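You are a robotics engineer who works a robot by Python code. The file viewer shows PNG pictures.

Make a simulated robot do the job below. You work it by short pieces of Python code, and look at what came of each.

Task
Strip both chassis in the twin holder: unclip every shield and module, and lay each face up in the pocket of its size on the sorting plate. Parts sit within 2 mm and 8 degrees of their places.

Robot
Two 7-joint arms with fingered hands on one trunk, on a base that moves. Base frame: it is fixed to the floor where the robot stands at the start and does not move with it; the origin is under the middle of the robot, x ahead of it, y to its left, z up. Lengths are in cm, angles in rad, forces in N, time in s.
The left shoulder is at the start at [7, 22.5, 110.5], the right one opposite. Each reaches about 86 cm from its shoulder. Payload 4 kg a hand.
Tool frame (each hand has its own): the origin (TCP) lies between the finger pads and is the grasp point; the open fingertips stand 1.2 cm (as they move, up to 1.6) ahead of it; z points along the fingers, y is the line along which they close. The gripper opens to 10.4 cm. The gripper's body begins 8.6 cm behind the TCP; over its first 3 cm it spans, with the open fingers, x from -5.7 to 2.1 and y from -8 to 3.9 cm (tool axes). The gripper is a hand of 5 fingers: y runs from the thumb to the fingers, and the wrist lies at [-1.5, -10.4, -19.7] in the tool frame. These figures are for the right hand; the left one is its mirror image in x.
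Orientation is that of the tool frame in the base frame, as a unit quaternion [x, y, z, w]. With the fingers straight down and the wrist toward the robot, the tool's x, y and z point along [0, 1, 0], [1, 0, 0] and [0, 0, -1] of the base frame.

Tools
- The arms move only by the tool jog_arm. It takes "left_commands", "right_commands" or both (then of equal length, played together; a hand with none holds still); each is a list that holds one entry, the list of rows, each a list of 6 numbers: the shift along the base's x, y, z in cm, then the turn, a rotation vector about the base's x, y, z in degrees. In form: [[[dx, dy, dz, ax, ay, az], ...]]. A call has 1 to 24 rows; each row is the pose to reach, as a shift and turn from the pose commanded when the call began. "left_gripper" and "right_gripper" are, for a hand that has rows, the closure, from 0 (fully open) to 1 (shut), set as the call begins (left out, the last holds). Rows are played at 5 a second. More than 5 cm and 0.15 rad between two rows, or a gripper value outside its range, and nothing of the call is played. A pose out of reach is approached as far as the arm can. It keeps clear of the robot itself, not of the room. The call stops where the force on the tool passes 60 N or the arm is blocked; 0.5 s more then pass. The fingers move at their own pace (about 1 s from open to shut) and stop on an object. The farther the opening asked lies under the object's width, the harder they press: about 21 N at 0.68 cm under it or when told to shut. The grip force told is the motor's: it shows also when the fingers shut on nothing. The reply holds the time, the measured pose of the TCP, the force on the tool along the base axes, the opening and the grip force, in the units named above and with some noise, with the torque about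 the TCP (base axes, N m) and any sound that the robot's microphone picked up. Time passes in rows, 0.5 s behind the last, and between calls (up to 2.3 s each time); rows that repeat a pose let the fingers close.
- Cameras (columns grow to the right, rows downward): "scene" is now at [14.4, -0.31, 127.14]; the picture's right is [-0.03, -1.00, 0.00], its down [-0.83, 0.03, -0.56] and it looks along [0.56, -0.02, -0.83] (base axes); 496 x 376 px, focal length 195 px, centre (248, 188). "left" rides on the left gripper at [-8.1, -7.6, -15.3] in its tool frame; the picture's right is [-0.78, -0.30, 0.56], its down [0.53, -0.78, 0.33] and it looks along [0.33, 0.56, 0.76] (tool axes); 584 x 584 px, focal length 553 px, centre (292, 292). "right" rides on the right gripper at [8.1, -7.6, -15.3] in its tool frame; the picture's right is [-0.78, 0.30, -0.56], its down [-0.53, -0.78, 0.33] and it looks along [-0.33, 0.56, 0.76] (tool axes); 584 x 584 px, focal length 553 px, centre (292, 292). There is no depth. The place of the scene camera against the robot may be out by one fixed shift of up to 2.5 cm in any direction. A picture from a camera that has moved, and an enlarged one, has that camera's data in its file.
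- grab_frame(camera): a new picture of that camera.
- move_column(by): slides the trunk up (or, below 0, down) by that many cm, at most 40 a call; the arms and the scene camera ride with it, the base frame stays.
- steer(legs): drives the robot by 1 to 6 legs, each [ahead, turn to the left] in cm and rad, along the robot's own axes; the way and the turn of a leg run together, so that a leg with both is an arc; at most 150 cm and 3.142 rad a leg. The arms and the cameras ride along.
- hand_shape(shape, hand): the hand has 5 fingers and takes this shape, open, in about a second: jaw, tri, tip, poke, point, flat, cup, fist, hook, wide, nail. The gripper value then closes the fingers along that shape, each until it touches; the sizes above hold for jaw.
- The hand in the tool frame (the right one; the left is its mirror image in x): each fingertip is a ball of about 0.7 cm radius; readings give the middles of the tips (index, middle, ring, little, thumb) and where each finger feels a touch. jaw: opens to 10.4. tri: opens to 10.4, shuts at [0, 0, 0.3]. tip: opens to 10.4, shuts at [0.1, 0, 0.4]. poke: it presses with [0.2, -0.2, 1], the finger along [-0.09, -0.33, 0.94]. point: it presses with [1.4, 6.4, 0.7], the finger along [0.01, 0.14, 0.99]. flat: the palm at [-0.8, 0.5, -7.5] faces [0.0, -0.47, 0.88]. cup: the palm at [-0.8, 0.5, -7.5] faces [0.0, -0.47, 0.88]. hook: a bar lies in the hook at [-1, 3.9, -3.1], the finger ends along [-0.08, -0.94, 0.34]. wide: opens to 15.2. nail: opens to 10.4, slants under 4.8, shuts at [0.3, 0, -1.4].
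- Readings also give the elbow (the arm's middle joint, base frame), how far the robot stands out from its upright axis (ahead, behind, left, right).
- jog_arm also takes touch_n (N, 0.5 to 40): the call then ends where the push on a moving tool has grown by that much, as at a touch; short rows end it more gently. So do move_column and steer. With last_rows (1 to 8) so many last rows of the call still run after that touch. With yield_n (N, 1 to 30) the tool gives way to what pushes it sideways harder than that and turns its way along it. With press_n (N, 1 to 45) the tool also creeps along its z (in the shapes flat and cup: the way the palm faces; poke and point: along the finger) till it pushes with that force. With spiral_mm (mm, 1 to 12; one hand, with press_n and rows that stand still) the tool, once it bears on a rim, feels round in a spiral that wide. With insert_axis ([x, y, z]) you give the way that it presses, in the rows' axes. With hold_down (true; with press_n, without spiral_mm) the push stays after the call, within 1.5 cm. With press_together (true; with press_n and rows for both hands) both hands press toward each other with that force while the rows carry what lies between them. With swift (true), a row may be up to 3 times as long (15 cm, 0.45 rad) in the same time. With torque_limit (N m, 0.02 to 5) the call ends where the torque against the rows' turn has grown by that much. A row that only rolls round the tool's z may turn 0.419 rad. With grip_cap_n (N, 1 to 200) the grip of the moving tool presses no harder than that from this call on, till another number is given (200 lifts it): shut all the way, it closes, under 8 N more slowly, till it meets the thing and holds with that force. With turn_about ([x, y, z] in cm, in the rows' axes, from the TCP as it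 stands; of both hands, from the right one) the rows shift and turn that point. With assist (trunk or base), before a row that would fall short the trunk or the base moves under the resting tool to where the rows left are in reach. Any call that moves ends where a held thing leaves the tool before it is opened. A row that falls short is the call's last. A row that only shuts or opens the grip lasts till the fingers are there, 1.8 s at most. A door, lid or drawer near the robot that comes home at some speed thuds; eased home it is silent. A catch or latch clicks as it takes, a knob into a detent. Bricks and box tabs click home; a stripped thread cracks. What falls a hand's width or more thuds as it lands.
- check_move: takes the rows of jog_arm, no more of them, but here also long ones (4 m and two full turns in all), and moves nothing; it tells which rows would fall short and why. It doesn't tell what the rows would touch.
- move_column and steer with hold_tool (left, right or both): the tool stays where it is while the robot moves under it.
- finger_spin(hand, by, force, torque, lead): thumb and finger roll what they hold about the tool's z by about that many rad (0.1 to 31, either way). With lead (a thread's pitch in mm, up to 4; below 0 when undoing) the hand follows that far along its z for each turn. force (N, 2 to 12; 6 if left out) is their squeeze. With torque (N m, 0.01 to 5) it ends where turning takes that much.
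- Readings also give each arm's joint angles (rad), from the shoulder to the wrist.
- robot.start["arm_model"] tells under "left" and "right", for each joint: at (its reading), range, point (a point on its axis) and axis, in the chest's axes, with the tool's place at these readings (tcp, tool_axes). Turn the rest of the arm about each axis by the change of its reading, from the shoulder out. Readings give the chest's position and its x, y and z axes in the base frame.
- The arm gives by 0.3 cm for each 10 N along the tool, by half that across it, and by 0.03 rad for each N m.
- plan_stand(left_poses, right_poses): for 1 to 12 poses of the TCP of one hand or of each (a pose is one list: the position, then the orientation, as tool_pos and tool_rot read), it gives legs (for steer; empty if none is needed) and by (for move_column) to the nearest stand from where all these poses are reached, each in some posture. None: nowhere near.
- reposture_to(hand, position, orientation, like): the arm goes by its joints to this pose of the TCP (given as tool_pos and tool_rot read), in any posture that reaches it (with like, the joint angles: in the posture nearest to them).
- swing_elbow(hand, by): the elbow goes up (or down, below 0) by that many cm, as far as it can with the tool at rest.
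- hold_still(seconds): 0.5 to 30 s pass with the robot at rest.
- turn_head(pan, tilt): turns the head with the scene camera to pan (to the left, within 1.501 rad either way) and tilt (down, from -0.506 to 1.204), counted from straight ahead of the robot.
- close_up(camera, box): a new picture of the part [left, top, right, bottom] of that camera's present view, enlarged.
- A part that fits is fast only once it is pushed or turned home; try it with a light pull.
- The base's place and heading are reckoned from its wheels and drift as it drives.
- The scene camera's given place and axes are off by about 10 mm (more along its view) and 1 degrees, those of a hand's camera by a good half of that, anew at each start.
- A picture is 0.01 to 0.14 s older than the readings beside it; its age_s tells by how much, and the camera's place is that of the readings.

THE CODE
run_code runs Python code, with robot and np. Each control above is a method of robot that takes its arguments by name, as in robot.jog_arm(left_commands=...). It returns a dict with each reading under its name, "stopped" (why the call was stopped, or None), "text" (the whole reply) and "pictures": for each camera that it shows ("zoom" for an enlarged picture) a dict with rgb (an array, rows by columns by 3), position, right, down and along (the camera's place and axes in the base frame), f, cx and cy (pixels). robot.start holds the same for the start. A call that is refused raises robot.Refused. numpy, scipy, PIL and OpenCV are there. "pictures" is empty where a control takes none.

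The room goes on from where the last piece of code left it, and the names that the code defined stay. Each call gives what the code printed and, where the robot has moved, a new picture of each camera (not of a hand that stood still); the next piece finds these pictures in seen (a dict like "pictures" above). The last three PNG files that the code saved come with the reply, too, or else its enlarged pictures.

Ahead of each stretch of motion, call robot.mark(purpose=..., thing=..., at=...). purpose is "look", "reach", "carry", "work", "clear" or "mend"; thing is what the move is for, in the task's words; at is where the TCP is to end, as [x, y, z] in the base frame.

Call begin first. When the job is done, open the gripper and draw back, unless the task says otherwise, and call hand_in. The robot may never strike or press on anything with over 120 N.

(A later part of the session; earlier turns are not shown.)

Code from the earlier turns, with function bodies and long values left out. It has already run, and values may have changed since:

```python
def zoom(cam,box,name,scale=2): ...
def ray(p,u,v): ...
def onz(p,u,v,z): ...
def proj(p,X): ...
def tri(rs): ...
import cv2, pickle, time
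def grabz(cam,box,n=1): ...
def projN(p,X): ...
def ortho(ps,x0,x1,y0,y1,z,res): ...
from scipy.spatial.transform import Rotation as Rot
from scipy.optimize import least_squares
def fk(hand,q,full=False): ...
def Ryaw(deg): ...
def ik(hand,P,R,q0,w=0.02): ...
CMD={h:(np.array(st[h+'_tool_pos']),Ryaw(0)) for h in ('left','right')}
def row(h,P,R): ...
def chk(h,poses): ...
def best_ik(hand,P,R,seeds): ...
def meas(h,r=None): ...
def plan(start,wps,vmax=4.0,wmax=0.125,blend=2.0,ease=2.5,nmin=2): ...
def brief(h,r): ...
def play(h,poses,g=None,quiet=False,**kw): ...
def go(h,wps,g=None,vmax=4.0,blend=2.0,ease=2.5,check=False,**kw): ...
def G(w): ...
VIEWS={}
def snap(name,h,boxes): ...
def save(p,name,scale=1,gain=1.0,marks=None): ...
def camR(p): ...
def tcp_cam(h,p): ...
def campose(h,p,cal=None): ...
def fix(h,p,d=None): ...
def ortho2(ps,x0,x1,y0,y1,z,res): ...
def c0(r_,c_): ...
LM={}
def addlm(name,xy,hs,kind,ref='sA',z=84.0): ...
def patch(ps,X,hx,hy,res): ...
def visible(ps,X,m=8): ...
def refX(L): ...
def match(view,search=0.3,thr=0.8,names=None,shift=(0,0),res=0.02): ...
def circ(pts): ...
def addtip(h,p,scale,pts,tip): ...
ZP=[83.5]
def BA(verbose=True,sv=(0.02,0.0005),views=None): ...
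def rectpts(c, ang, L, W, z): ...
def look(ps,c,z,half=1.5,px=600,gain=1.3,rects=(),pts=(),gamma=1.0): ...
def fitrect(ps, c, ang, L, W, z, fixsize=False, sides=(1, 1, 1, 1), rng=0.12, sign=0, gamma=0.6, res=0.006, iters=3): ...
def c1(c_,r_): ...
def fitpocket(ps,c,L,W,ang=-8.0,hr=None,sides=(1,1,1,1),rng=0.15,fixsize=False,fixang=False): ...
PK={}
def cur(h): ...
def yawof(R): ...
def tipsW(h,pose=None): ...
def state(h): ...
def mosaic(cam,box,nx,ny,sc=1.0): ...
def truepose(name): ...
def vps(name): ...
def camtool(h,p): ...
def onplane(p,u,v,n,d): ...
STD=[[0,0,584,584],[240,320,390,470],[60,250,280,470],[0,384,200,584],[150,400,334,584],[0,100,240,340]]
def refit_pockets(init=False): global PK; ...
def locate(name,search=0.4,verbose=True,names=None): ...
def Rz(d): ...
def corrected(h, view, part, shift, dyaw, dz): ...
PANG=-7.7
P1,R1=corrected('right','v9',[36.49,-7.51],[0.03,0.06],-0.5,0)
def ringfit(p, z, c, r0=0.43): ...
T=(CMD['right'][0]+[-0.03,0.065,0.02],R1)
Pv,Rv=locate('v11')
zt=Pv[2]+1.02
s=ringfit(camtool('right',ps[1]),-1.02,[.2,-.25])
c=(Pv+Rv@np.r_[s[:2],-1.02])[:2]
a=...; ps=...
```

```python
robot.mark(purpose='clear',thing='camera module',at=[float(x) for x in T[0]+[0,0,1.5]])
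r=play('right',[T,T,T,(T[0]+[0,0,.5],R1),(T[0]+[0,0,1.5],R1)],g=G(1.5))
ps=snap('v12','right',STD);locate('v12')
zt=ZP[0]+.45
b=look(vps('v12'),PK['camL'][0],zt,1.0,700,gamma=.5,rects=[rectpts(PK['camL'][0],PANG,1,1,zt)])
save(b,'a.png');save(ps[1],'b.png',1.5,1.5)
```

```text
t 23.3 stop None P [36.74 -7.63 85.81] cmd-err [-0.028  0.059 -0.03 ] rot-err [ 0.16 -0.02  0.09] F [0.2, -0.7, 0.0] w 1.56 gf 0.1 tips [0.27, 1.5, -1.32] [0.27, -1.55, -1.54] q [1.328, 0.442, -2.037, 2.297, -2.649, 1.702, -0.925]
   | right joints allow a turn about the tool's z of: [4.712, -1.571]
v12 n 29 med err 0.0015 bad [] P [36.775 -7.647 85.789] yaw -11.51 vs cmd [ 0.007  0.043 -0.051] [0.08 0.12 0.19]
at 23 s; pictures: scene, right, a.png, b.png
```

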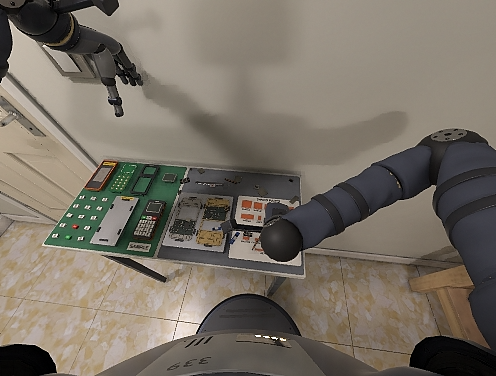

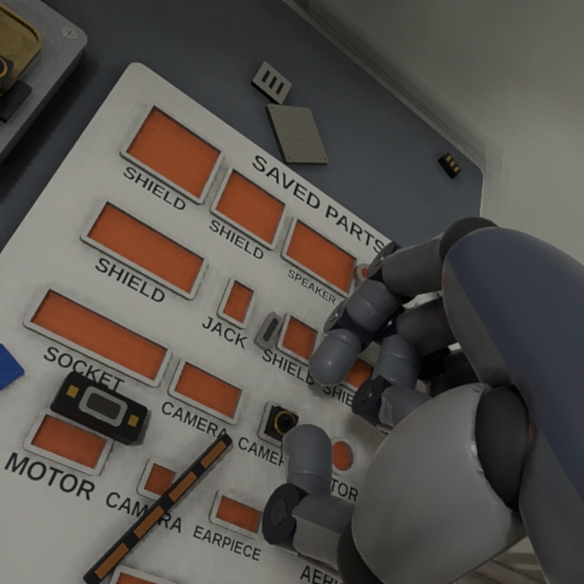

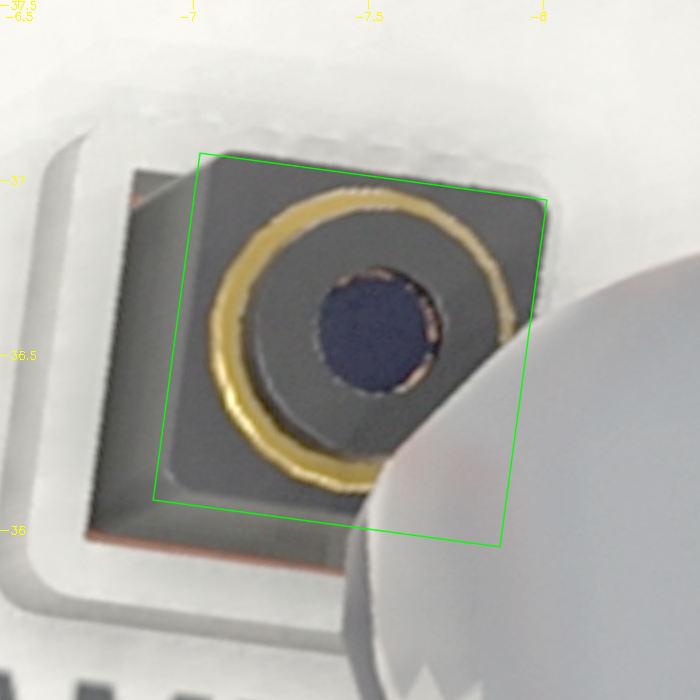

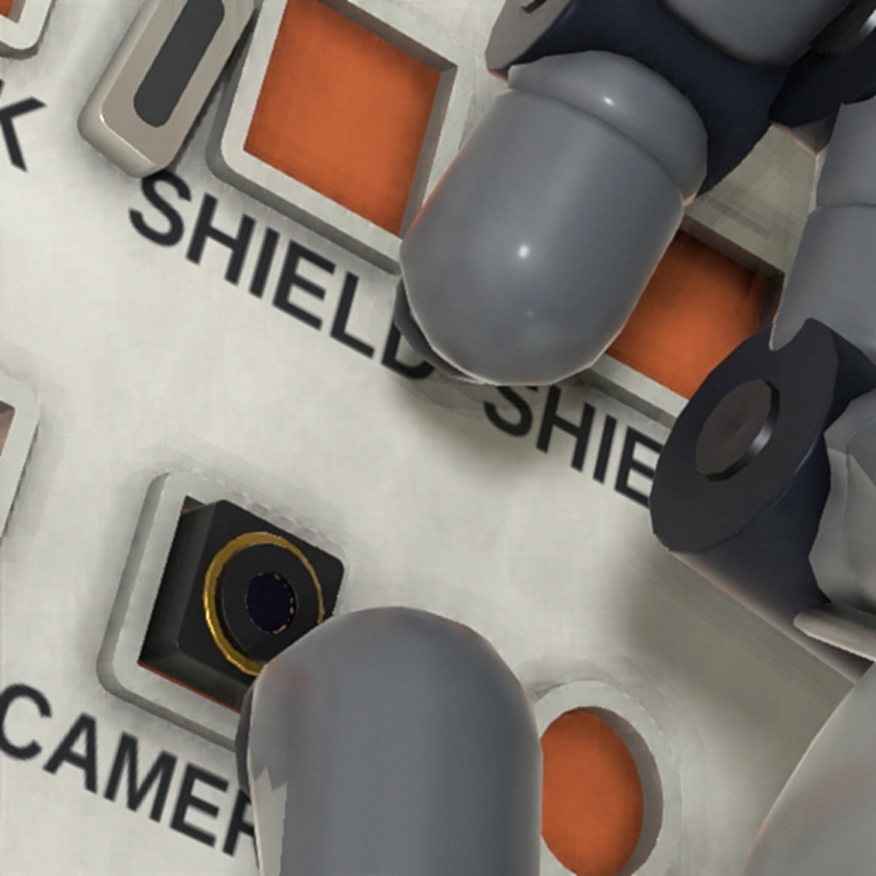

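```python
def multi(views,c,z,half,px=450,rects=(),gamma=.7,gain=1.15):
    return np.hstack([look(vps(v),c,z,half,px,gamma=gamma,gain=gain,rects=rects) for v in views])
print(LM['spk15']['X'],LM['mot13']['X'],ZP)
save(np.vstack([multi(['sA','sB','v7'],[35.3,-1.2],ZP[0]+.5,2.0,480),multi(['sA','sB','v7'],[33.3,-3.8],ZP[0]+.45,3.2,480)]),'a.png')
save(np.vstack([multi(['sA','v3','v12'],[39.9,-6.3],ZP[0]+.35,1.5,480),multi(['sA','v3','v1'],[44.1,-10.4],LM['mot13']['X'][2],1.5,480)]),'b.png')
save(np.vstack([multi(['sA','sB','v7'],[34.4,2.5],ZP[0]+.15,2.5,480),multi(['sA','sB','rA'],[46.6,-16.3],ZP[0]+.1,2.5,480)]),'c.png')
```

```text
[35.332 -1.269 85.252] [ 44.035 -10.426  85.256] [np.float64(84.72041743673849)]
at 23 s; pictures: a.png, b.png, c.png
```

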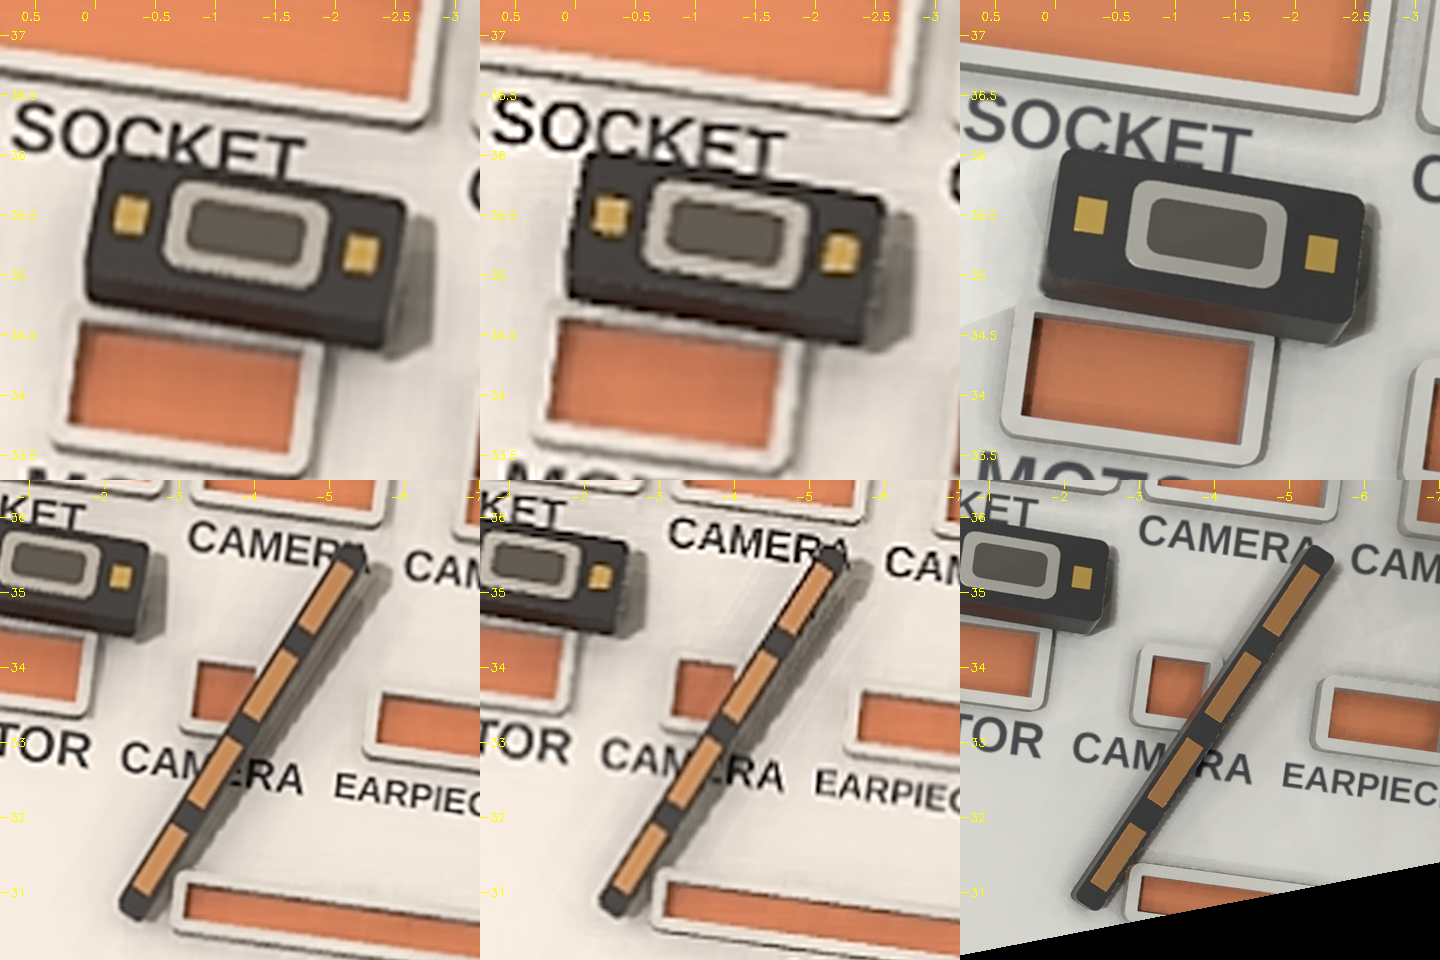

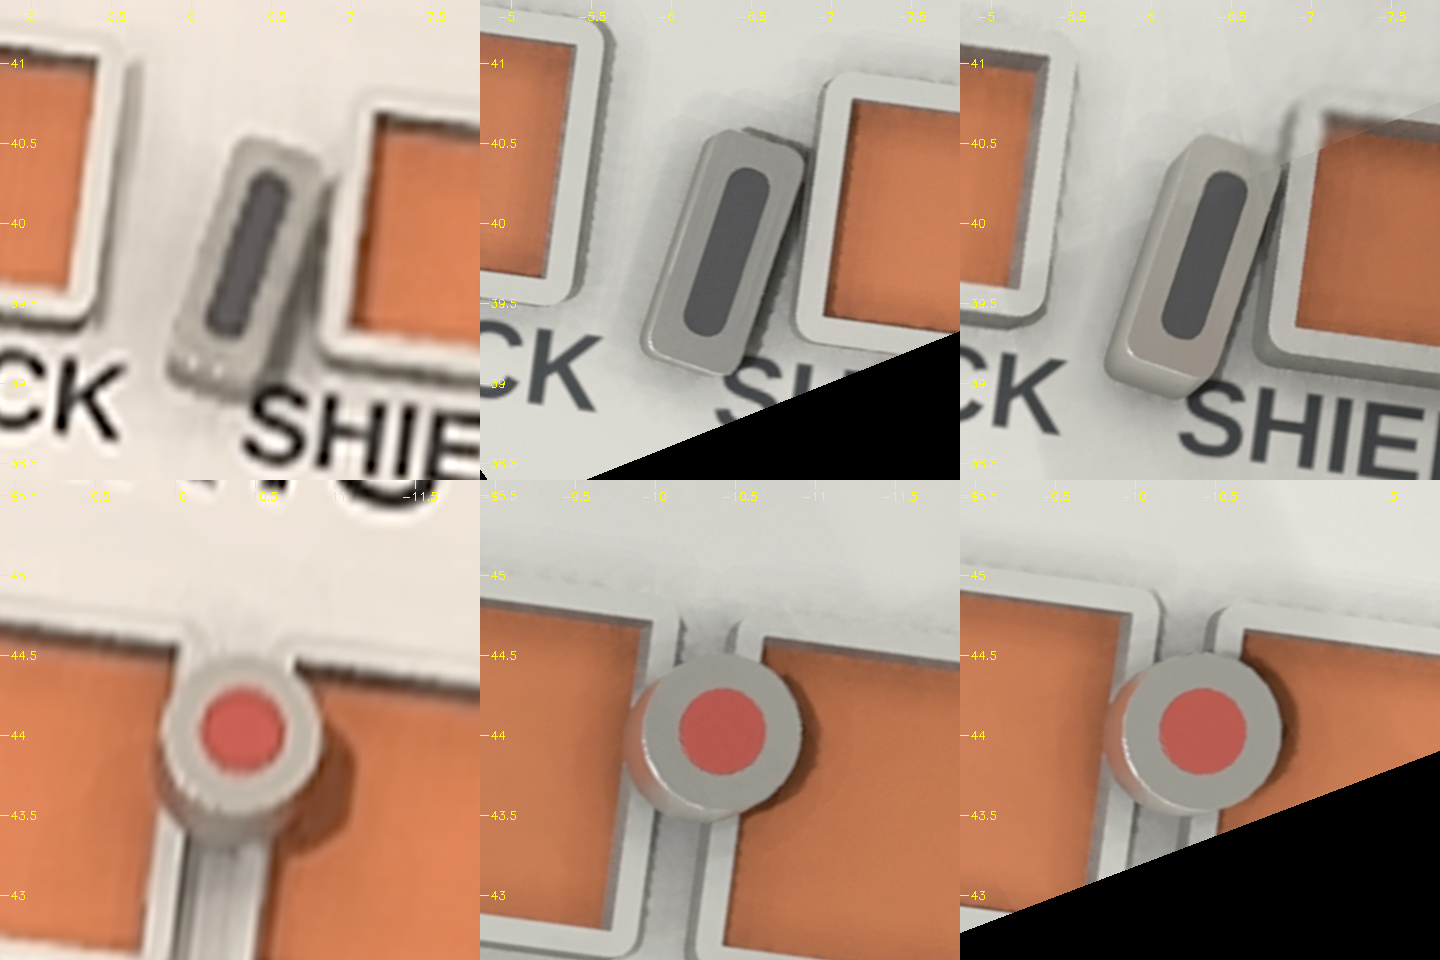

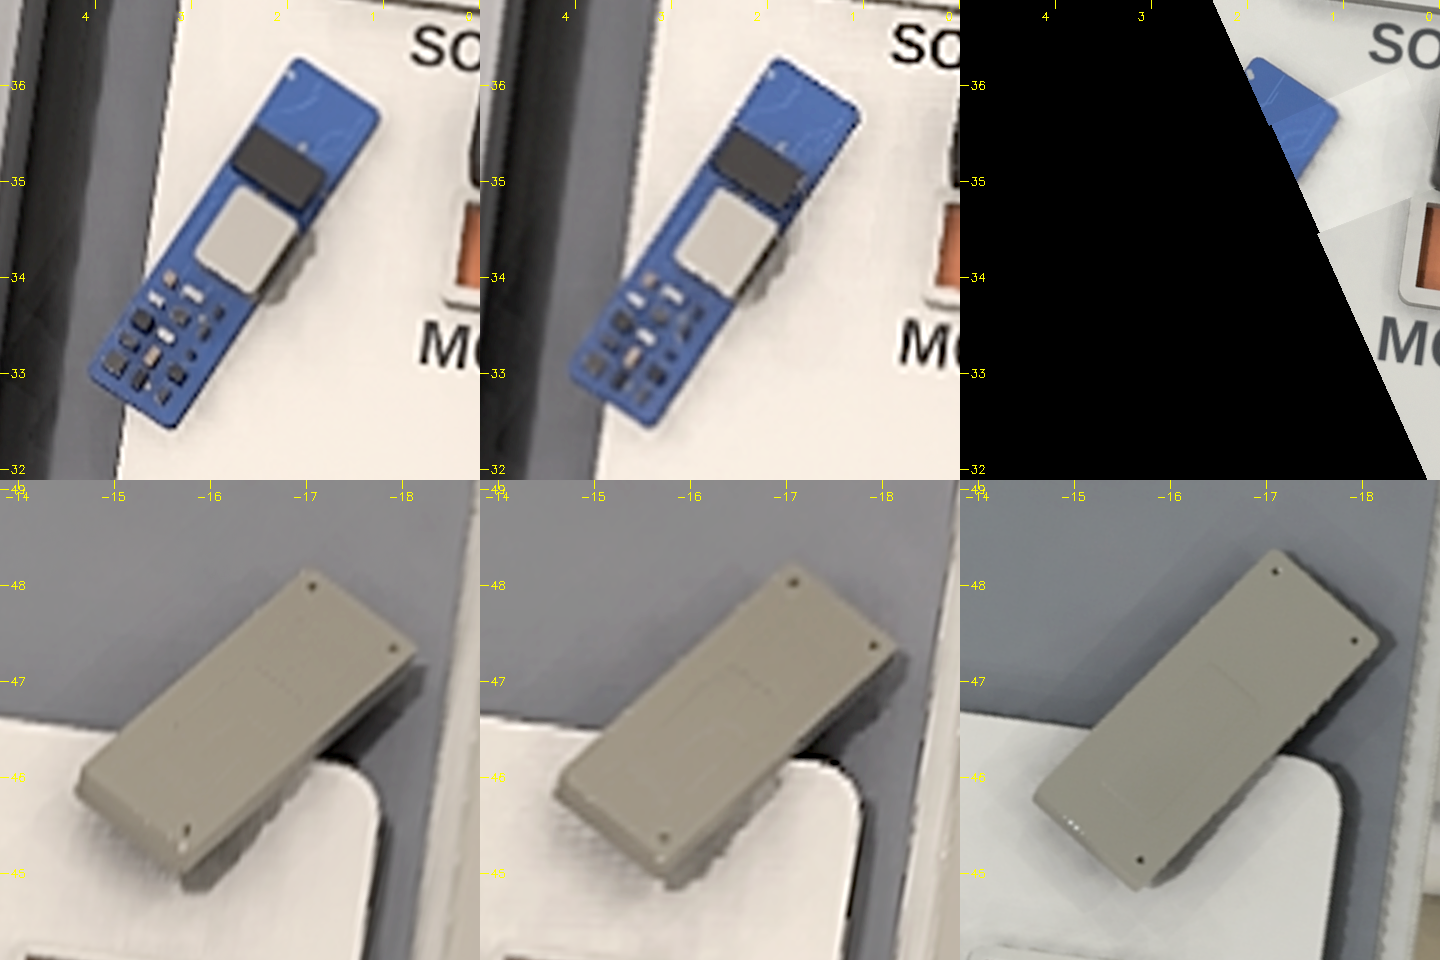

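```python
def Mpart(ang,tx=0,ty=0):
    a=np.radians(ang);M=np.array([[np.sin(a),np.cos(a),0],[-np.cos(a),np.sin(a),0],[0,0,1.]])
    return M@Rot.from_rotvec(np.radians([tx,ty,0])).as_matrix()
FL=np.diag([-1.,1,-1])
def pang(M): return np.degrees(np.arctan2(M[1,1],M[0,1]))
def ptilt(M): return np.degrees([np.arcsin(M[2,1]),-np.arcsin(M[2,0])]).round(1)
GC={}
def gimg(p):
    k=id(p['rgb'])
    if k not in GC:
        if len(GC)>60:GC.clear()
        GC[k]=(p['rgb'],cv2.GaussianBlur(((p['rgb']/255.)**0.55).astype(np.float32),(0,0),1.0))
    return GC[k][1]
def fingermask(name,X):
    v=VIEWS[name]
    if v['h']=='scene' or 'r' not in v: return np.zeros(len(X),bool)
    h=v['h'];P,R=truepose(name);o=vps(name)[0]['position'];t=np.array(v['r'][h+'_fingertips'])
    d=X-o;d/=np.linalg.norm(d,axis=1,keepdims=True);m=np.zeros(len(X),bool)
    for c,rad,dirn in ((t[0],.76,np.array([0,.8,-.6])),(t[4],.84,np.array([0,-.9,-.42]))):
        for s in np.linspace(0,2.6,9):
            C=P+R@(c+s*dirn)-o;m|=np.linalg.norm(C-(d@C)[:,None]*d,axis=1)<rad+.08*s
    return m
def boxedges(B,o):
    L,W,h=B['L'],B['W'],B['h'];c,M=B['c'],B['M'];ol=M.T@(o-c);out=[]
    for n,t,d,l in (([0,1,0],[1,0,0],W/2,L),([0,-1,0],[1,0,0],W/2,L),([1,0,0],[0,1,0],L/2,W),([-1,0,0],[0,1,0],L/2,W)):
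        n=np.array(n,float);t=np.array(t,float);ts=np.linspace(-l/2+min(.14,l/3),l/2-min(.14,l/3),max(6,int(l/.06)))
        vis=(ol@n-d)/ol[2]
        out.append((n,t,ts,0,vis))
        if vis>0: out.append((n,t,ts,1,vis))
    return out
def fitbox(B,views,free=(),pri=(1,1,1,10,10,10),rng=0.12,iters=5,bottom=True,ymid=None):
    B0=B;B=dict(B);B['c']=np.array(B['c'],float)
    for it in range(iters):
        A=[];b=[];wt=[]
        for v in views:
            ps=sorted(vps(v),key=lambda p:-p['f']);o=ps[0]['position'];sc=VIEWS[v]['h']=='scene'
            for n,t,ts,bot,vis in boxedges(B,o):
                if bot and not bottom: continue
                d=B['W']/2 if n[1] else B['L']/2
                Xl=ts[:,None]*t+d*n-np.array([0,0,B['h']*bot]);X=B['c']+Xl@B['M'].T
                rr=rng
                if vis>0:
                    rr=min(rng,max(.025,vis*B['h']*.6))
                    if vis*B['h']<(.08 if sc else .03): continue
                ns=np.arange(-rr,rr+1e-9,.003);nw=B['M']@n;tw=B['M']@t;done=fingermask(v,X)
                for p in ps:
                    uv=projN(p,X[:,None,:]+ns[None,:,None]*nw).astype(np.float32);H_,W_=p['rgb'].shape[:2]
                    ok=(uv[...,0].min(1)>2)&(uv[...,0].max(1)<W_-2)&(uv[...,1].min(1)>2)&(uv[...,1].max(1)<H_-2)&~done
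                    if not ok.any():continue
                    done|=ok
                    S=cv2.remap(gimg(p),uv[...,0]-.5,uv[...,1]-.5,cv2.INTER_CUBIC)
                    S=cv2.GaussianBlur(S,(0,0),sigmaX=2.0,sigmaY=.8)
                    D=np.linalg.norm(np.gradient(S,axis=1),axis=2)/.003
                    for i in np.nonzero(ok)[0]:
                        j=(D[i]*np.exp(-.5*(ns/rr)**2)).argmax()
                        if j in(0,len(ns)-1) or D[i,j]<.6: continue
                        N=np.cross(tw,X[i]-o);N/=np.linalg.norm(N)
                        A.append(np.r_[N,np.cross(X[i]-B['c'],N)@B['M'],.5*(N@nw)*(n[0]!=0),.5*(N@nw)*(n[1]!=0),-(N@B['M'][:,2])*bot]);b.append(ns[j]*(N@nw));wt.append(1/(.04 if sc else .015))
        A=np.array(A);b=np.array(b);wt=np.array(wt)
        sp=np.r_[pri[:3],np.radians(pri[3:]),[.2 if k in free else 1e-5 for k in 'LWh']]
        x0=np.r_[B0['c']-B['c'],Rot.from_matrix(B['M'].T@B0['M']).as_rotvec(),B0['L']-B['L'],B0['W']-B['W'],B0['h']-B['h']]
        Hp=np.diag(1/sp**2);gp=x0/sp**2
        if ymid is not None:
            a=np.r_[ymid[1],np.zeros(6)];Hp=Hp+np.outer(a,a)/ymid[2]**2;gp=gp+a*((ymid[0]-B['c'])@ymid[1])/ymid[2]**2
        w=np.ones(len(b))
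        for _ in range(10):
            Hh=(A.T*w*wt**2)@A+Hp;x=np.linalg.solve(Hh,(A.T*w*wt**2)@b+gp);e=(b-A@x)*wt;w=1/(1+(e/.6)**2)
        B['c']=B['c']+x[:3];B['M']=B['M']@Rot.from_rotvec(x[3:6]).as_matrix();B['L']+=x[6];B['W']+=x[7];B['h']+=x[8]
        rng=max(.035,rng*.7)
    B['q']=float((np.abs(e)<.7).mean());B['n']=len(b);B['sd']=np.sqrt(np.diag(np.linalg.inv(Hh)))
    return B
def bstr(B): return 'c %s (top-plate %.3f) ang %.2f tilt %s L %.3f W %.3f h %.3f q %.2f n %d sdz %.3f'%(B['c'],B['c'][2]-ZP[0],pang(B['M']),ptilt(B['M']),B['L'],B['W'],B['h'],B.get('q',0),B.get('n',0),B.get('sd',[0]*3)[2])
def bview(B,v,half=None,px=480,gamma=.6,gain=1.1,extra=()):
    half=half or np.hypot(B['L'],B['W'])/2+.45;ps=vps(v);o=ps[0]['position'];z=B['c'][2]
    cs=np.array([[sx*B['L']/2,sy*B['W']/2,0] for sx,sy in((1,1),(1,-1),(-1,-1),(-1,1))])
    def fl(X): return o+(X-o)*((z-o[2])/(X[:,2]-o[2]))[:,None]
    return look(ps,B['c'],z,half,px,gamma=gamma,gain=gain,rects=[fl(B['c']+cs@B['M'].T),fl(B['c']+(cs-[0,0,B['h']])@B['M'].T)]+[fl(e) for e in extra])
def box(c,dz,ang,L,W,h,tx=0,ty=0): return {'c':np.array([c[0],c[1],ZP[0]+dz]),'M':Mpart(ang,tx,ty),'L':L,'W':W,'h':h}
PB={}
PB['speakerS']=fitbox(box([35.33,-1.27],.5,-9,2.6,1.2,.4,tx=-8),['sA','sB','v7','v8','v12'],free='LWh');print(bstr(PB['speakerS']))
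PB['aerialL']=fitbox(box([33.2,-3.86],.47,56.5,5.5,.4,.3),['sA','sB','v7','v8','v12'],free='LWh');print(bstr(PB['aerialL']))
PB['ear']=fitbox(box([39.83,-6.36],.33,71.5,1.5,.6,.33),['sA','v3','v7','v8','v12'],free='LWh',pri=(1,1,1,.5,.5,10));print(bstr(PB['ear']))
save(np.vstack([np.hstack([bview(PB[k],v) for v in ('sA','v7','v12')]) for k in ('speakerS','aerialL','ear')]),'a.png')
```

```text
c [35.339 -1.308 85.188] (top-plate 0.468) ang -9.32 tilt [-10.3   0.4] L 2.695 W 1.179 h 0.410 q 0.96 n 855 sdz 0.017
c [33.177 -3.806 85.237] (top-plate 0.516) ang 57.05 tilt [ 2.  -4.1] L 5.549 W 0.332 h 0.296 q 0.99 n 1002 sdz 0.010
c [39.835 -6.356 85.007] (top-plate 0.286) ang 71.78 tilt [-0.3  0. ] L 1.476 W 0.597 h 0.304 q 0.82 n 433 sdz 0.007
at 23 s; pictures: a.png
```

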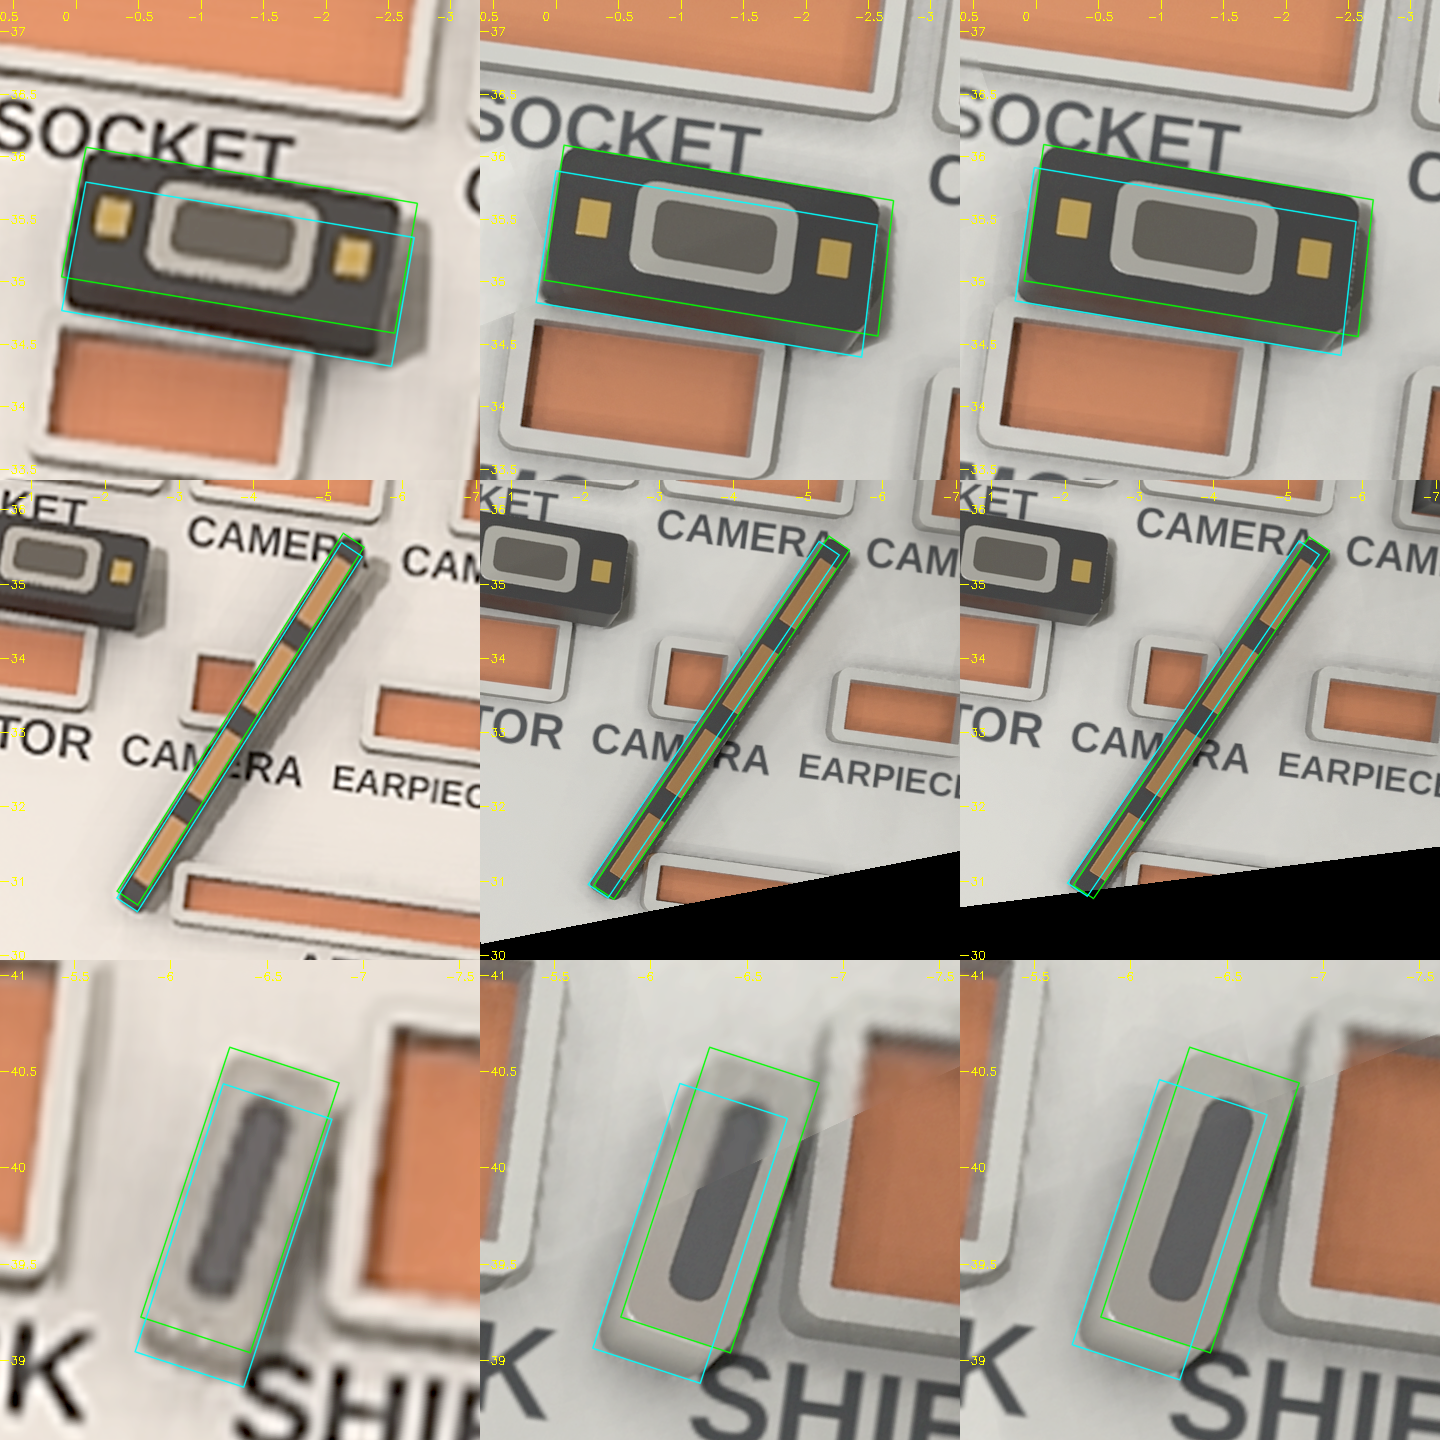

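```python
PB['speakerS']=fitbox(box([35.33,-1.27],.47,-9.3,2.6,1.2,.4,tx=-10),['sA','sB','v7','v8','v12'],rng=.06);print(bstr(PB['speakerS']))
SX={'right':1,'left':-1}
STDB={'right':[[0,0,584,584],[235,325,385,475],[170,260,450,540],[40,200,290,450],[0,364,220,584],[130,384,330,584],[60,30,310,280],[0,60,200,260]]}
STDB['left']=[[584-b[2],b[1],584-b[0],b[3]] for b in STDB['right']]
NV=[12]
def view(h,loc=True):
    NV[0]+=1;n='v%d'%NV[0];snap(n,h,STDB[h])
    if loc:locate(n)
    return n
def grasp_pose(h,B,flip=False,dx=0,dy=0,zn=-0.72,lean=0,tilt=True):
    M=B['M'] if tilt else Mpart(pang(B['M']))
    if flip:M=M@Rz(180)
    cb=B['c']-B['h']*B['M'][:,2]+dx*B['M'][:,0]+dy*B['M'][:,1]
    R=M@FL@Rot.from_euler('y',lean,degrees=True).as_matrix()
    return cb-R@np.array([0.25*SX[h],-0.06,zn]),R
def fl3(P): return [round(float(x),2) for x in P]
def reach(h,name,thing,Pg,Rg,w,hover=0.8,clear=2.5,via=(),pre=(),g=True):
    robot.mark(purpose='reach',thing=thing,at=fl3(Pg))
    P0,R0_=CMD[h];H=Pg+[0,0,hover];zc=max(P0[2],Pg[2]+clear);dist=np.linalg.norm((H-P0)[:2])
    wps=[]
    if via: wps=list(via)
    else:
        if zc>P0[2]+.5: wps.append((np.r_[P0[:2]+(H-P0)[:2]*.08,zc],R0_))
        wps.append((np.r_[H[:2]-(H-P0)[:2]*.05,max(zc-.3,H[2]+1)],Rg))
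    poses=list(pre)+plan(pre[-1] if pre else CMD[h],wps+[(H,Rg)],vmax=3.5 if dist>8 else 2.2,blend=3,ease=2.2)
    poses=poses+[poses[-1]]
    t=chk(h,poses)
    if 'would fall short' in t: print(t);raise RuntimeError('short')
    return play(h,poses,g=G(w))
Pg,Rg=grasp_pose('right',PB['speakerS']);print(Pg)
r=reach('right','speakerS','speaker module',Pg,Rg,1.8)
v=view('right')
B=fitbox(PB['speakerS'],[v],pri=(.3,.3,.02,1,1,5));print(bstr(B))
save(np.hstack([bview(B,v,px=584),VIEWS[v]['ps'][1]['rgb']]),'a.png')
```

```text
c [35.366 -1.269 85.134] (top-plate 0.413) ang -9.30 tilt [-11.7   0.5] L 2.600 W 1.200 h 0.400 q 0.97 n 842 sdz 0.011
[35.16  -1.479 84.023]
t 25.0 stop None P [35.11 -1.36 84.6 ] cmd-err [-0.05   0.119 -0.223] rot-err [ 0.04 -0.11  0.04] F [0.8, -0.7, 0.0] w 1.81 gf 0.1 tips [0.33, 1.63, -1.39] [0.14, -1.7, -1.47] q [1.292, 0.318, -1.915, 2.15, -2.421, 1.595, -1.018]
   | right joints allow a turn about the tool's z of: [4.712, -1.571]
v13 n 13 med err 0.0017 bad [] P [35.212 -1.45  84.713] yaw -9.17 vs cmd [ 0.052  0.029 -0.11 ] [-0.07  0.04  0.14]
c [35.356 -1.302 85.128] (top-plate 0.407) ang -9.49 tilt [-11.7   0. ] L 2.600 W 1.200 h 0.400 q 1.00 n 146 sdz 0.018
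at 25 s; pictures: scene, right, a.png
```

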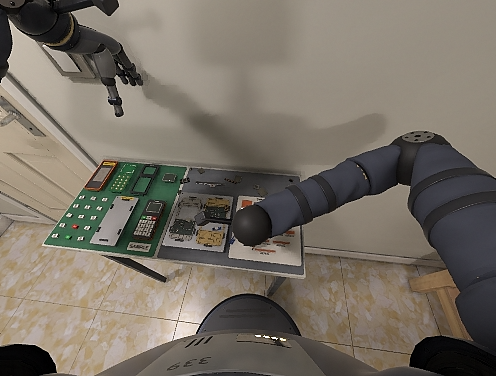

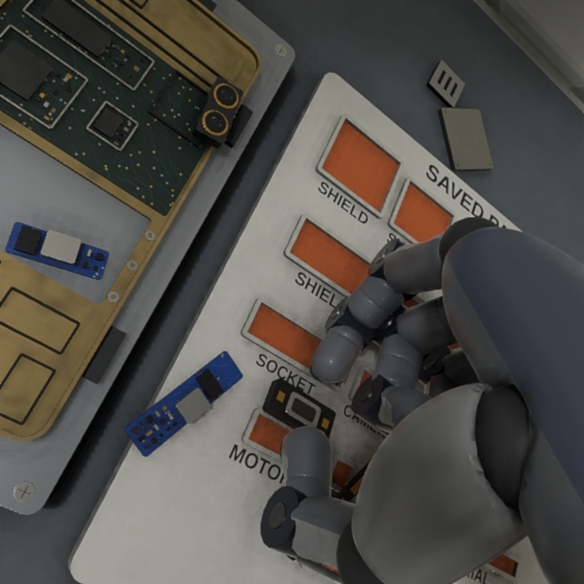

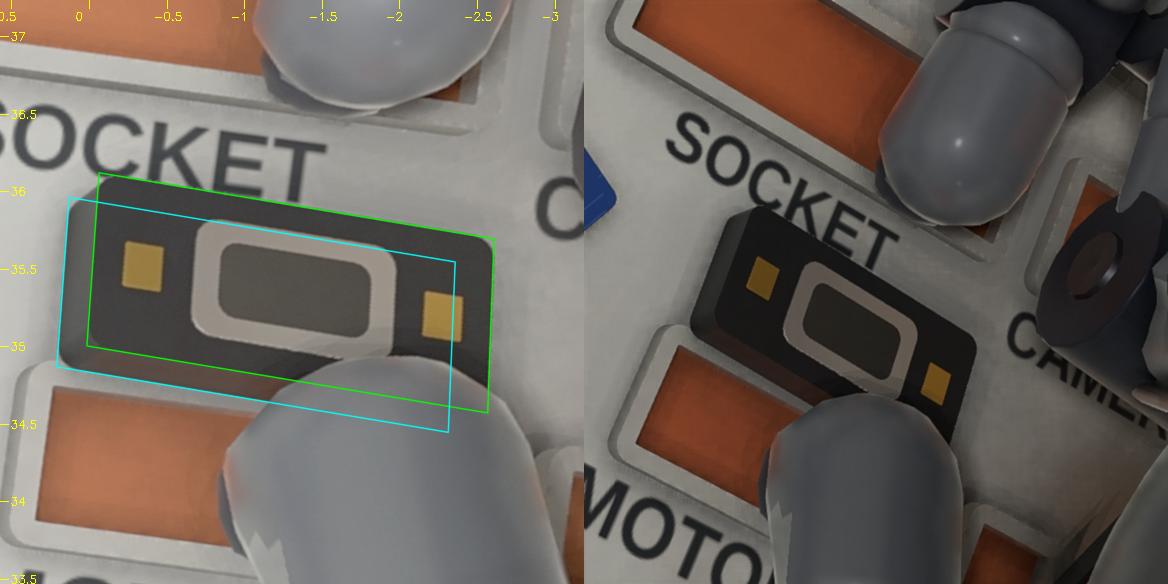

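```python
def descend(h,Pg,Rg,over=0.25,touch=1.6,quiet=False):
    P0=CMD[h][0];z0=P0[2];zs=[]
    z=z0
    while z>Pg[2]-over:
        z-= 0.35 if z-Pg[2]>0.6 else 0.14
        zs.append(z)
    poses=[(np.r_[Pg[:2],z],Rg) for z in zs]
    r=play(h,poses,touch_n=touch,quiet=quiet)
    if r['stopped']:
        CMD[h]=(np.r_[Pg[:2],cur(h)[0][2]],Rg)
    return r
def shut(h,cap=5,press=3,n=4):
    z0=cur(h)[0][2]
    kw={'press_n':press} if press else {}
    r=play(h,[CMD[h]]*n,g=1.0,grip_cap_n=cap,**kw)
    if press: CMD[h]=(CMD[h][0]+[0,0,cur(h)[0][2]-z0-0.04],CMD[h][1])
    return r
r=descend('right',Pg,Rg)
v=view('right');a=VIEWS[v]['ps'][1]['rgb']
r=shut('right')
v=view('right');
B=fitbox(B,[v],pri=(.3,.3,.05,3,3,5));print(bstr(B))
save(np.hstack([a,VIEWS[v]['ps'][1]['rgb'],bview(B,v,px=584)]),'a.png',gain=1.3)
```

```text
t 26.1 stop stopped in row 3 (right hand): the force on the tool changed by as much as was asked; the commanded pose now lies on the row's line, as far along as the tool got P [35.14 -1.49 84.5 ] cmd-err [-0.02  -0.011  0.727] rot-err [ 0.04 -0.11  0.04] F [-0.2, -0.4, 1.2] w 1.76 gf 0.1 tips [0.33, 1.63, -1.39] [0.14, -1.7, -1.47] q [1.29, 0.316, -1.918, 2.147, -2.426, 1.593, -1.016]
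   | right_touch: [[0.17, 2.73, -0.92], -, -, -, -]
   | right joints allow a turn about the tool's z of: [4.712, -1.571]
   | stopped in row 3 (right hand): the force on the tool changed by as much as was asked; the commanded pose now lies on the row's line, as far along as the tool got
v14 n 13 med err 0.0016 bad [] P [35.244 -1.425 84.555] yaw -9.19 vs cmd [0.083 0.054 0.007] [-0.06 -0.07  0.12]
t 28.2 stop None P [35.12 -1.5  84.48] cmd-err [-0.04  -0.021 -0.068] rot-err [ 0.04 -0.11  0.04] F [0.7, -1.0, 1.5] w 0.0 gf 5.4 tips [0.49, 0.32, -1.44] [0.21, -0.85, -1.46] q [1.29, 0.318, -1.918, 2.147, -2.426, 1.592, -1.018]
   | left_mean force: [0.08, 0.04, 0.19]
   | right_mean force: [0.95, -0.16, 2.23]
   | right joints allow a turn about the tool's z of: [4.712, -1.571]
v15 n 13 med err 0.0015 bad [] P [35.232 -1.441 84.527] yaw -9.17 vs cmd [0.072 0.038 0.047] [-0.03  0.01  0.13]
c [35.389 -1.306 85.111] (top-plate 0.391) ang -10.99 tilt [-19.  -1.] L 2.600 W 1.200 h 0.400 q 0.81 n 67 sdz 0.044
at 28 s; pictures: scene, right, a.png
```

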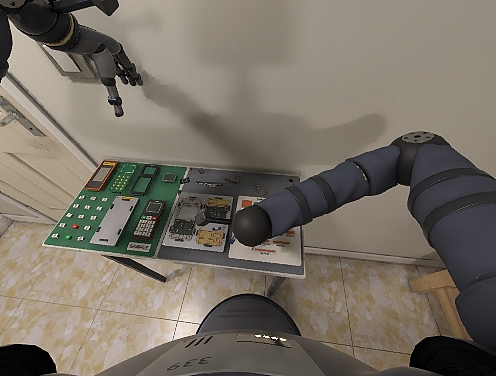

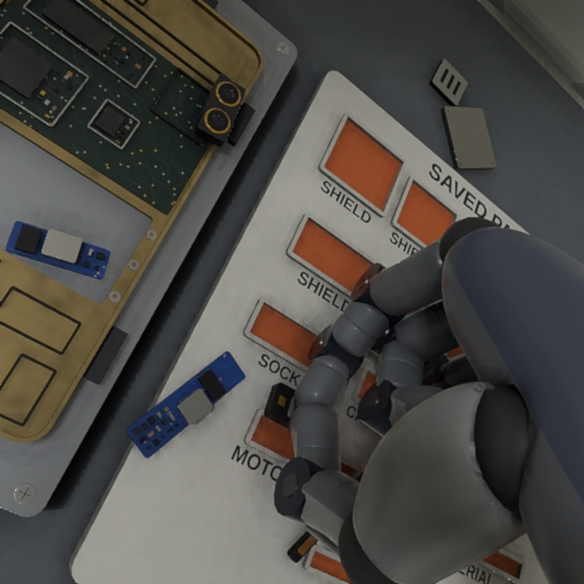

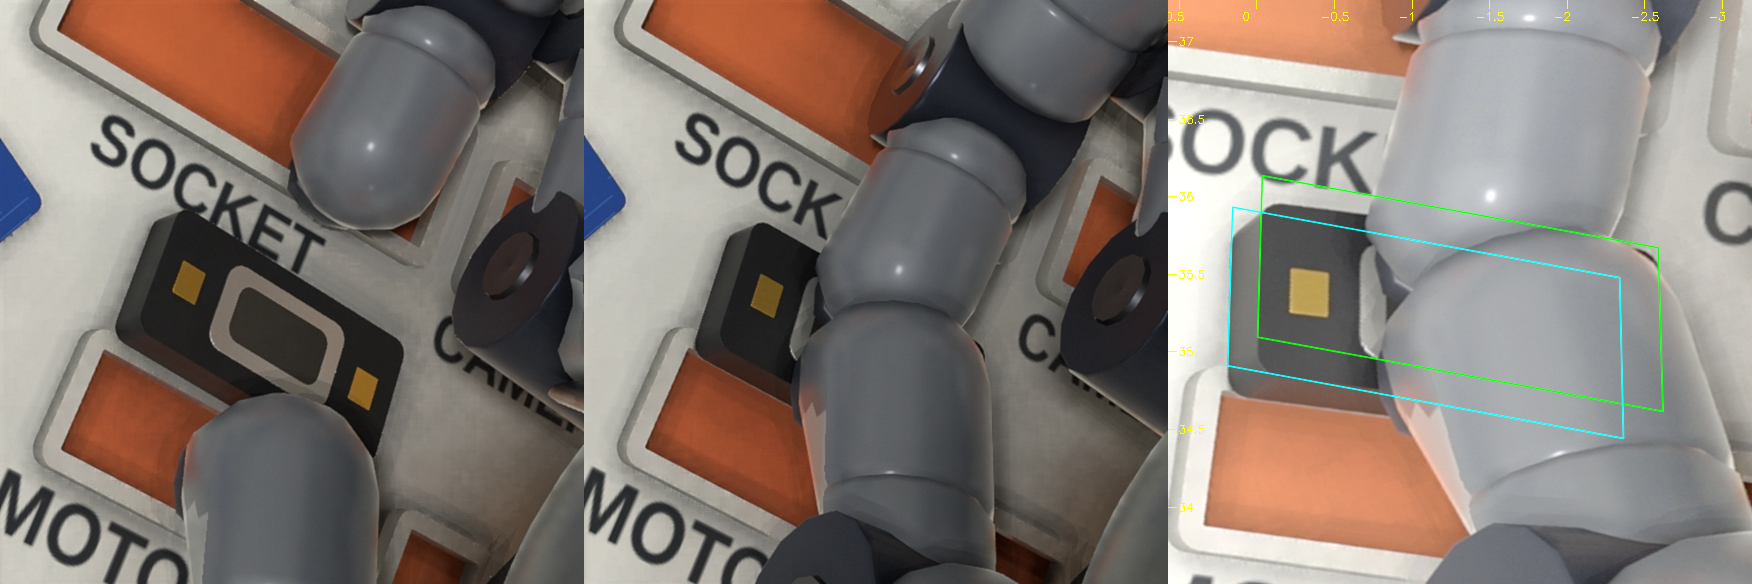

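```python
B=dict(PB['speakerS']);B['M']=Mpart(-5,-10);B['c']=np.array([35.33,-1.30,ZP[0]+.47])
Rg=Ryaw(-5);Pg=np.array([35.3,-1.30,ZP[0]+0.22-0.70])-Rg@np.array([.27,-.1,0])
robot.mark(purpose='mend',thing='speaker module',at=fl3(Pg))
P0,R0c=CMD['right']
pre=[(P0+[0,0,.35],R0c)]
poses=pre+plan(pre[0],[(Pg+[0,0,.65],Rg)],ease=2)
r=play('right',poses+[poses[-1]]*2,g=G(1.7))
v=view('right')
B=fitbox(B,[v],pri=(.3,.3,.03,2,1,5));print(bstr(B))
save(np.hstack([bview(B,v,px=584),VIEWS[v]['ps'][1]['rgb']]),'a.png')
```

```text
t 29.8 stop None P [35.26 -1.49 84.72] cmd-err [-0.116  0.088 -0.17 ] rot-err [-0.08  0.08  0.06] F [-0.4, 0.0, 0.1] w 1.69 gf 0.0 tips [0.3, 1.54, -1.41] [0.2, -1.66, -1.51] q [1.314, 0.241, -2.047, 2.206, -2.625, 1.705, -0.923]
   | left_mean force: [-0.54, -0.44, 0.07]
   | right_mean force: [-0.21, -0.41, 0.15]
   | right joints allow a turn about the tool's z of: [5.236, -1.745]
v16 n 14 med err 0.0055 bad ['spk15'] P [35.391 -1.568 84.827] yaw -5.01 vs cmd [ 0.015  0.01  -0.063] [-0.12 -0.06 -0.01]
c [35.267 -1.281 85.165] (top-plate 0.445) ang -7.11 tilt [-12.4   0.3] L 2.600 W 1.200 h 0.400 q 1.00 n 134 sdz 0.026
at 30 s; pictures: scene, right, a.png
```

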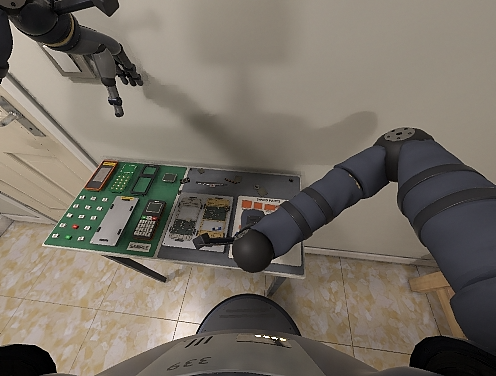

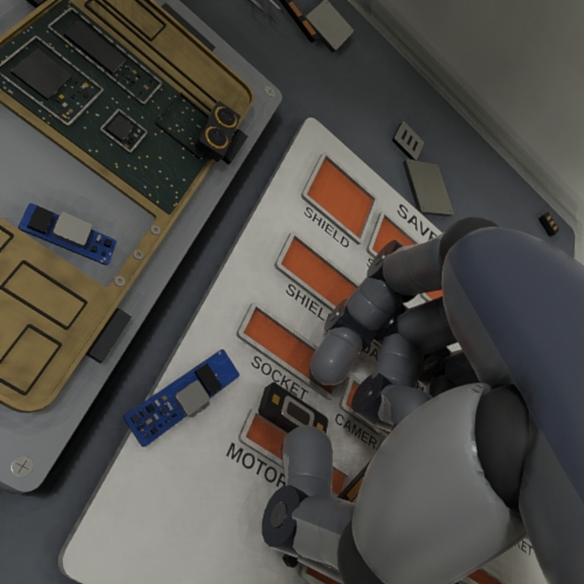

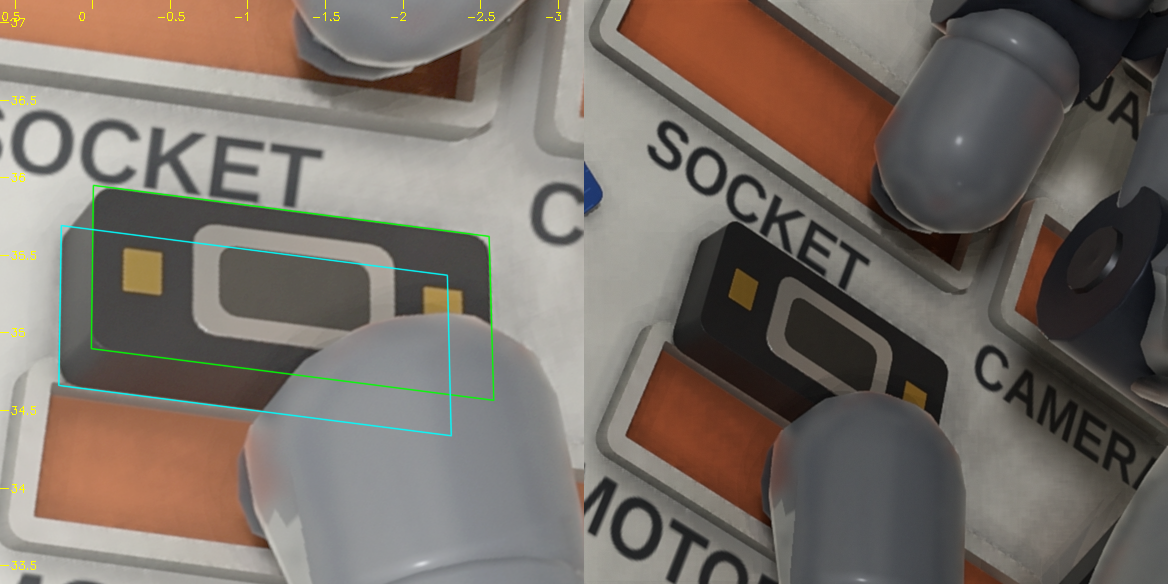

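```python
LM['spk15']['alive']=False
Rg=Ryaw(-7);Pg=np.array([35.22,-1.28,ZP[0]+0.2-0.70])-Rg@np.array([.27,-.1,0])
r=descend('right',Pg,Rg,over=0.0)
v=view('right');a=VIEWS[v]['ps'][1]['rgb'];Pv,Rv=truepose(v);print(Pv[2]-Pg[2])
if Pv[2]-Pg[2]<0.12:
    r=shut('right',press=0)
    v=view('right')
    B=fitbox(B,[v],pri=(.3,.3,.05,5,3,5));print(bstr(B))
save(np.hstack([a,VIEWS[v]['ps'][1]['rgb'],bview(B,v,px=584)]),'a.png',gain=1.3)
```

```text
t 31.2 stop stopped in row 4 (right hand): the force on the tool changed by as much as was asked; the commanded pose now lies on the row's line, as far along as the tool got P [35.23 -1.52 84.24] cmd-err [-0.056  0.04   0.12 ] rot-err [0.   0.   0.03] F [-1.2, -0.3, 0.9] w 1.71 gf 0.1 tips [0.3, 1.54, -1.41] [0.2, -1.66, -1.51] q [1.293, 0.229, -2.047, 2.187, -2.625, 1.721, -0.897]
   | right_touch: [[0.68, 1.32, -0.78], -, -, -, -]
   | right joints allow a turn about the tool's z of: [5.236, -1.745]
   | stopped in row 4 (right hand): the force on the tool changed by as much as was asked; the commanded pose now lies on the row's line, as far along as the tool got
v17 n 14 med err 0.0031 bad [] P [35.315 -1.521 84.247] yaw -7.01 vs cmd [0.028 0.039 0.023] [-0.14 -0.01 -0.01]
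0.026499002270782057
t 32.9 stop None P [35.29 -1.57 84.2 ] cmd-err [ 0.004 -0.01  -0.024] rot-err [0.   0.   0.03] F [2.0, -0.6, 1.0] w 0.88 gf 5.0 tips [0.41, 1.13, -1.41] [0.26, -1.16, -1.6] q [1.295, 0.23, -2.047, 2.187, -2.625, 1.721, -0.897]
   | left_mean force: [0.06, 0.13, 0.07]
   | right_mean force: [1.25, -0.38, 1.05]
   | right_touch: [[0.13, 0.66, -0.68], -, -, -, [-0.15, -0.7, -0.88]]
   | right joints allow a turn about the tool's z of: [5.236, -1.745]
v18 n 14 med err 0.0040 bad [] P [35.387 -1.542 84.246] yaw -7.03 vs cmd [0.101 0.018 0.022] [-0.1   0.03 -0.03]
c [35.199 -1.179 85.171] (top-plate 0.450) ang -8.70 tilt [-7.3 -0.4] L 2.600 W 1.200 h 0.400 q 0.81 n 95 sdz 0.042
at 33 s; pictures: scene, right, a.png
```

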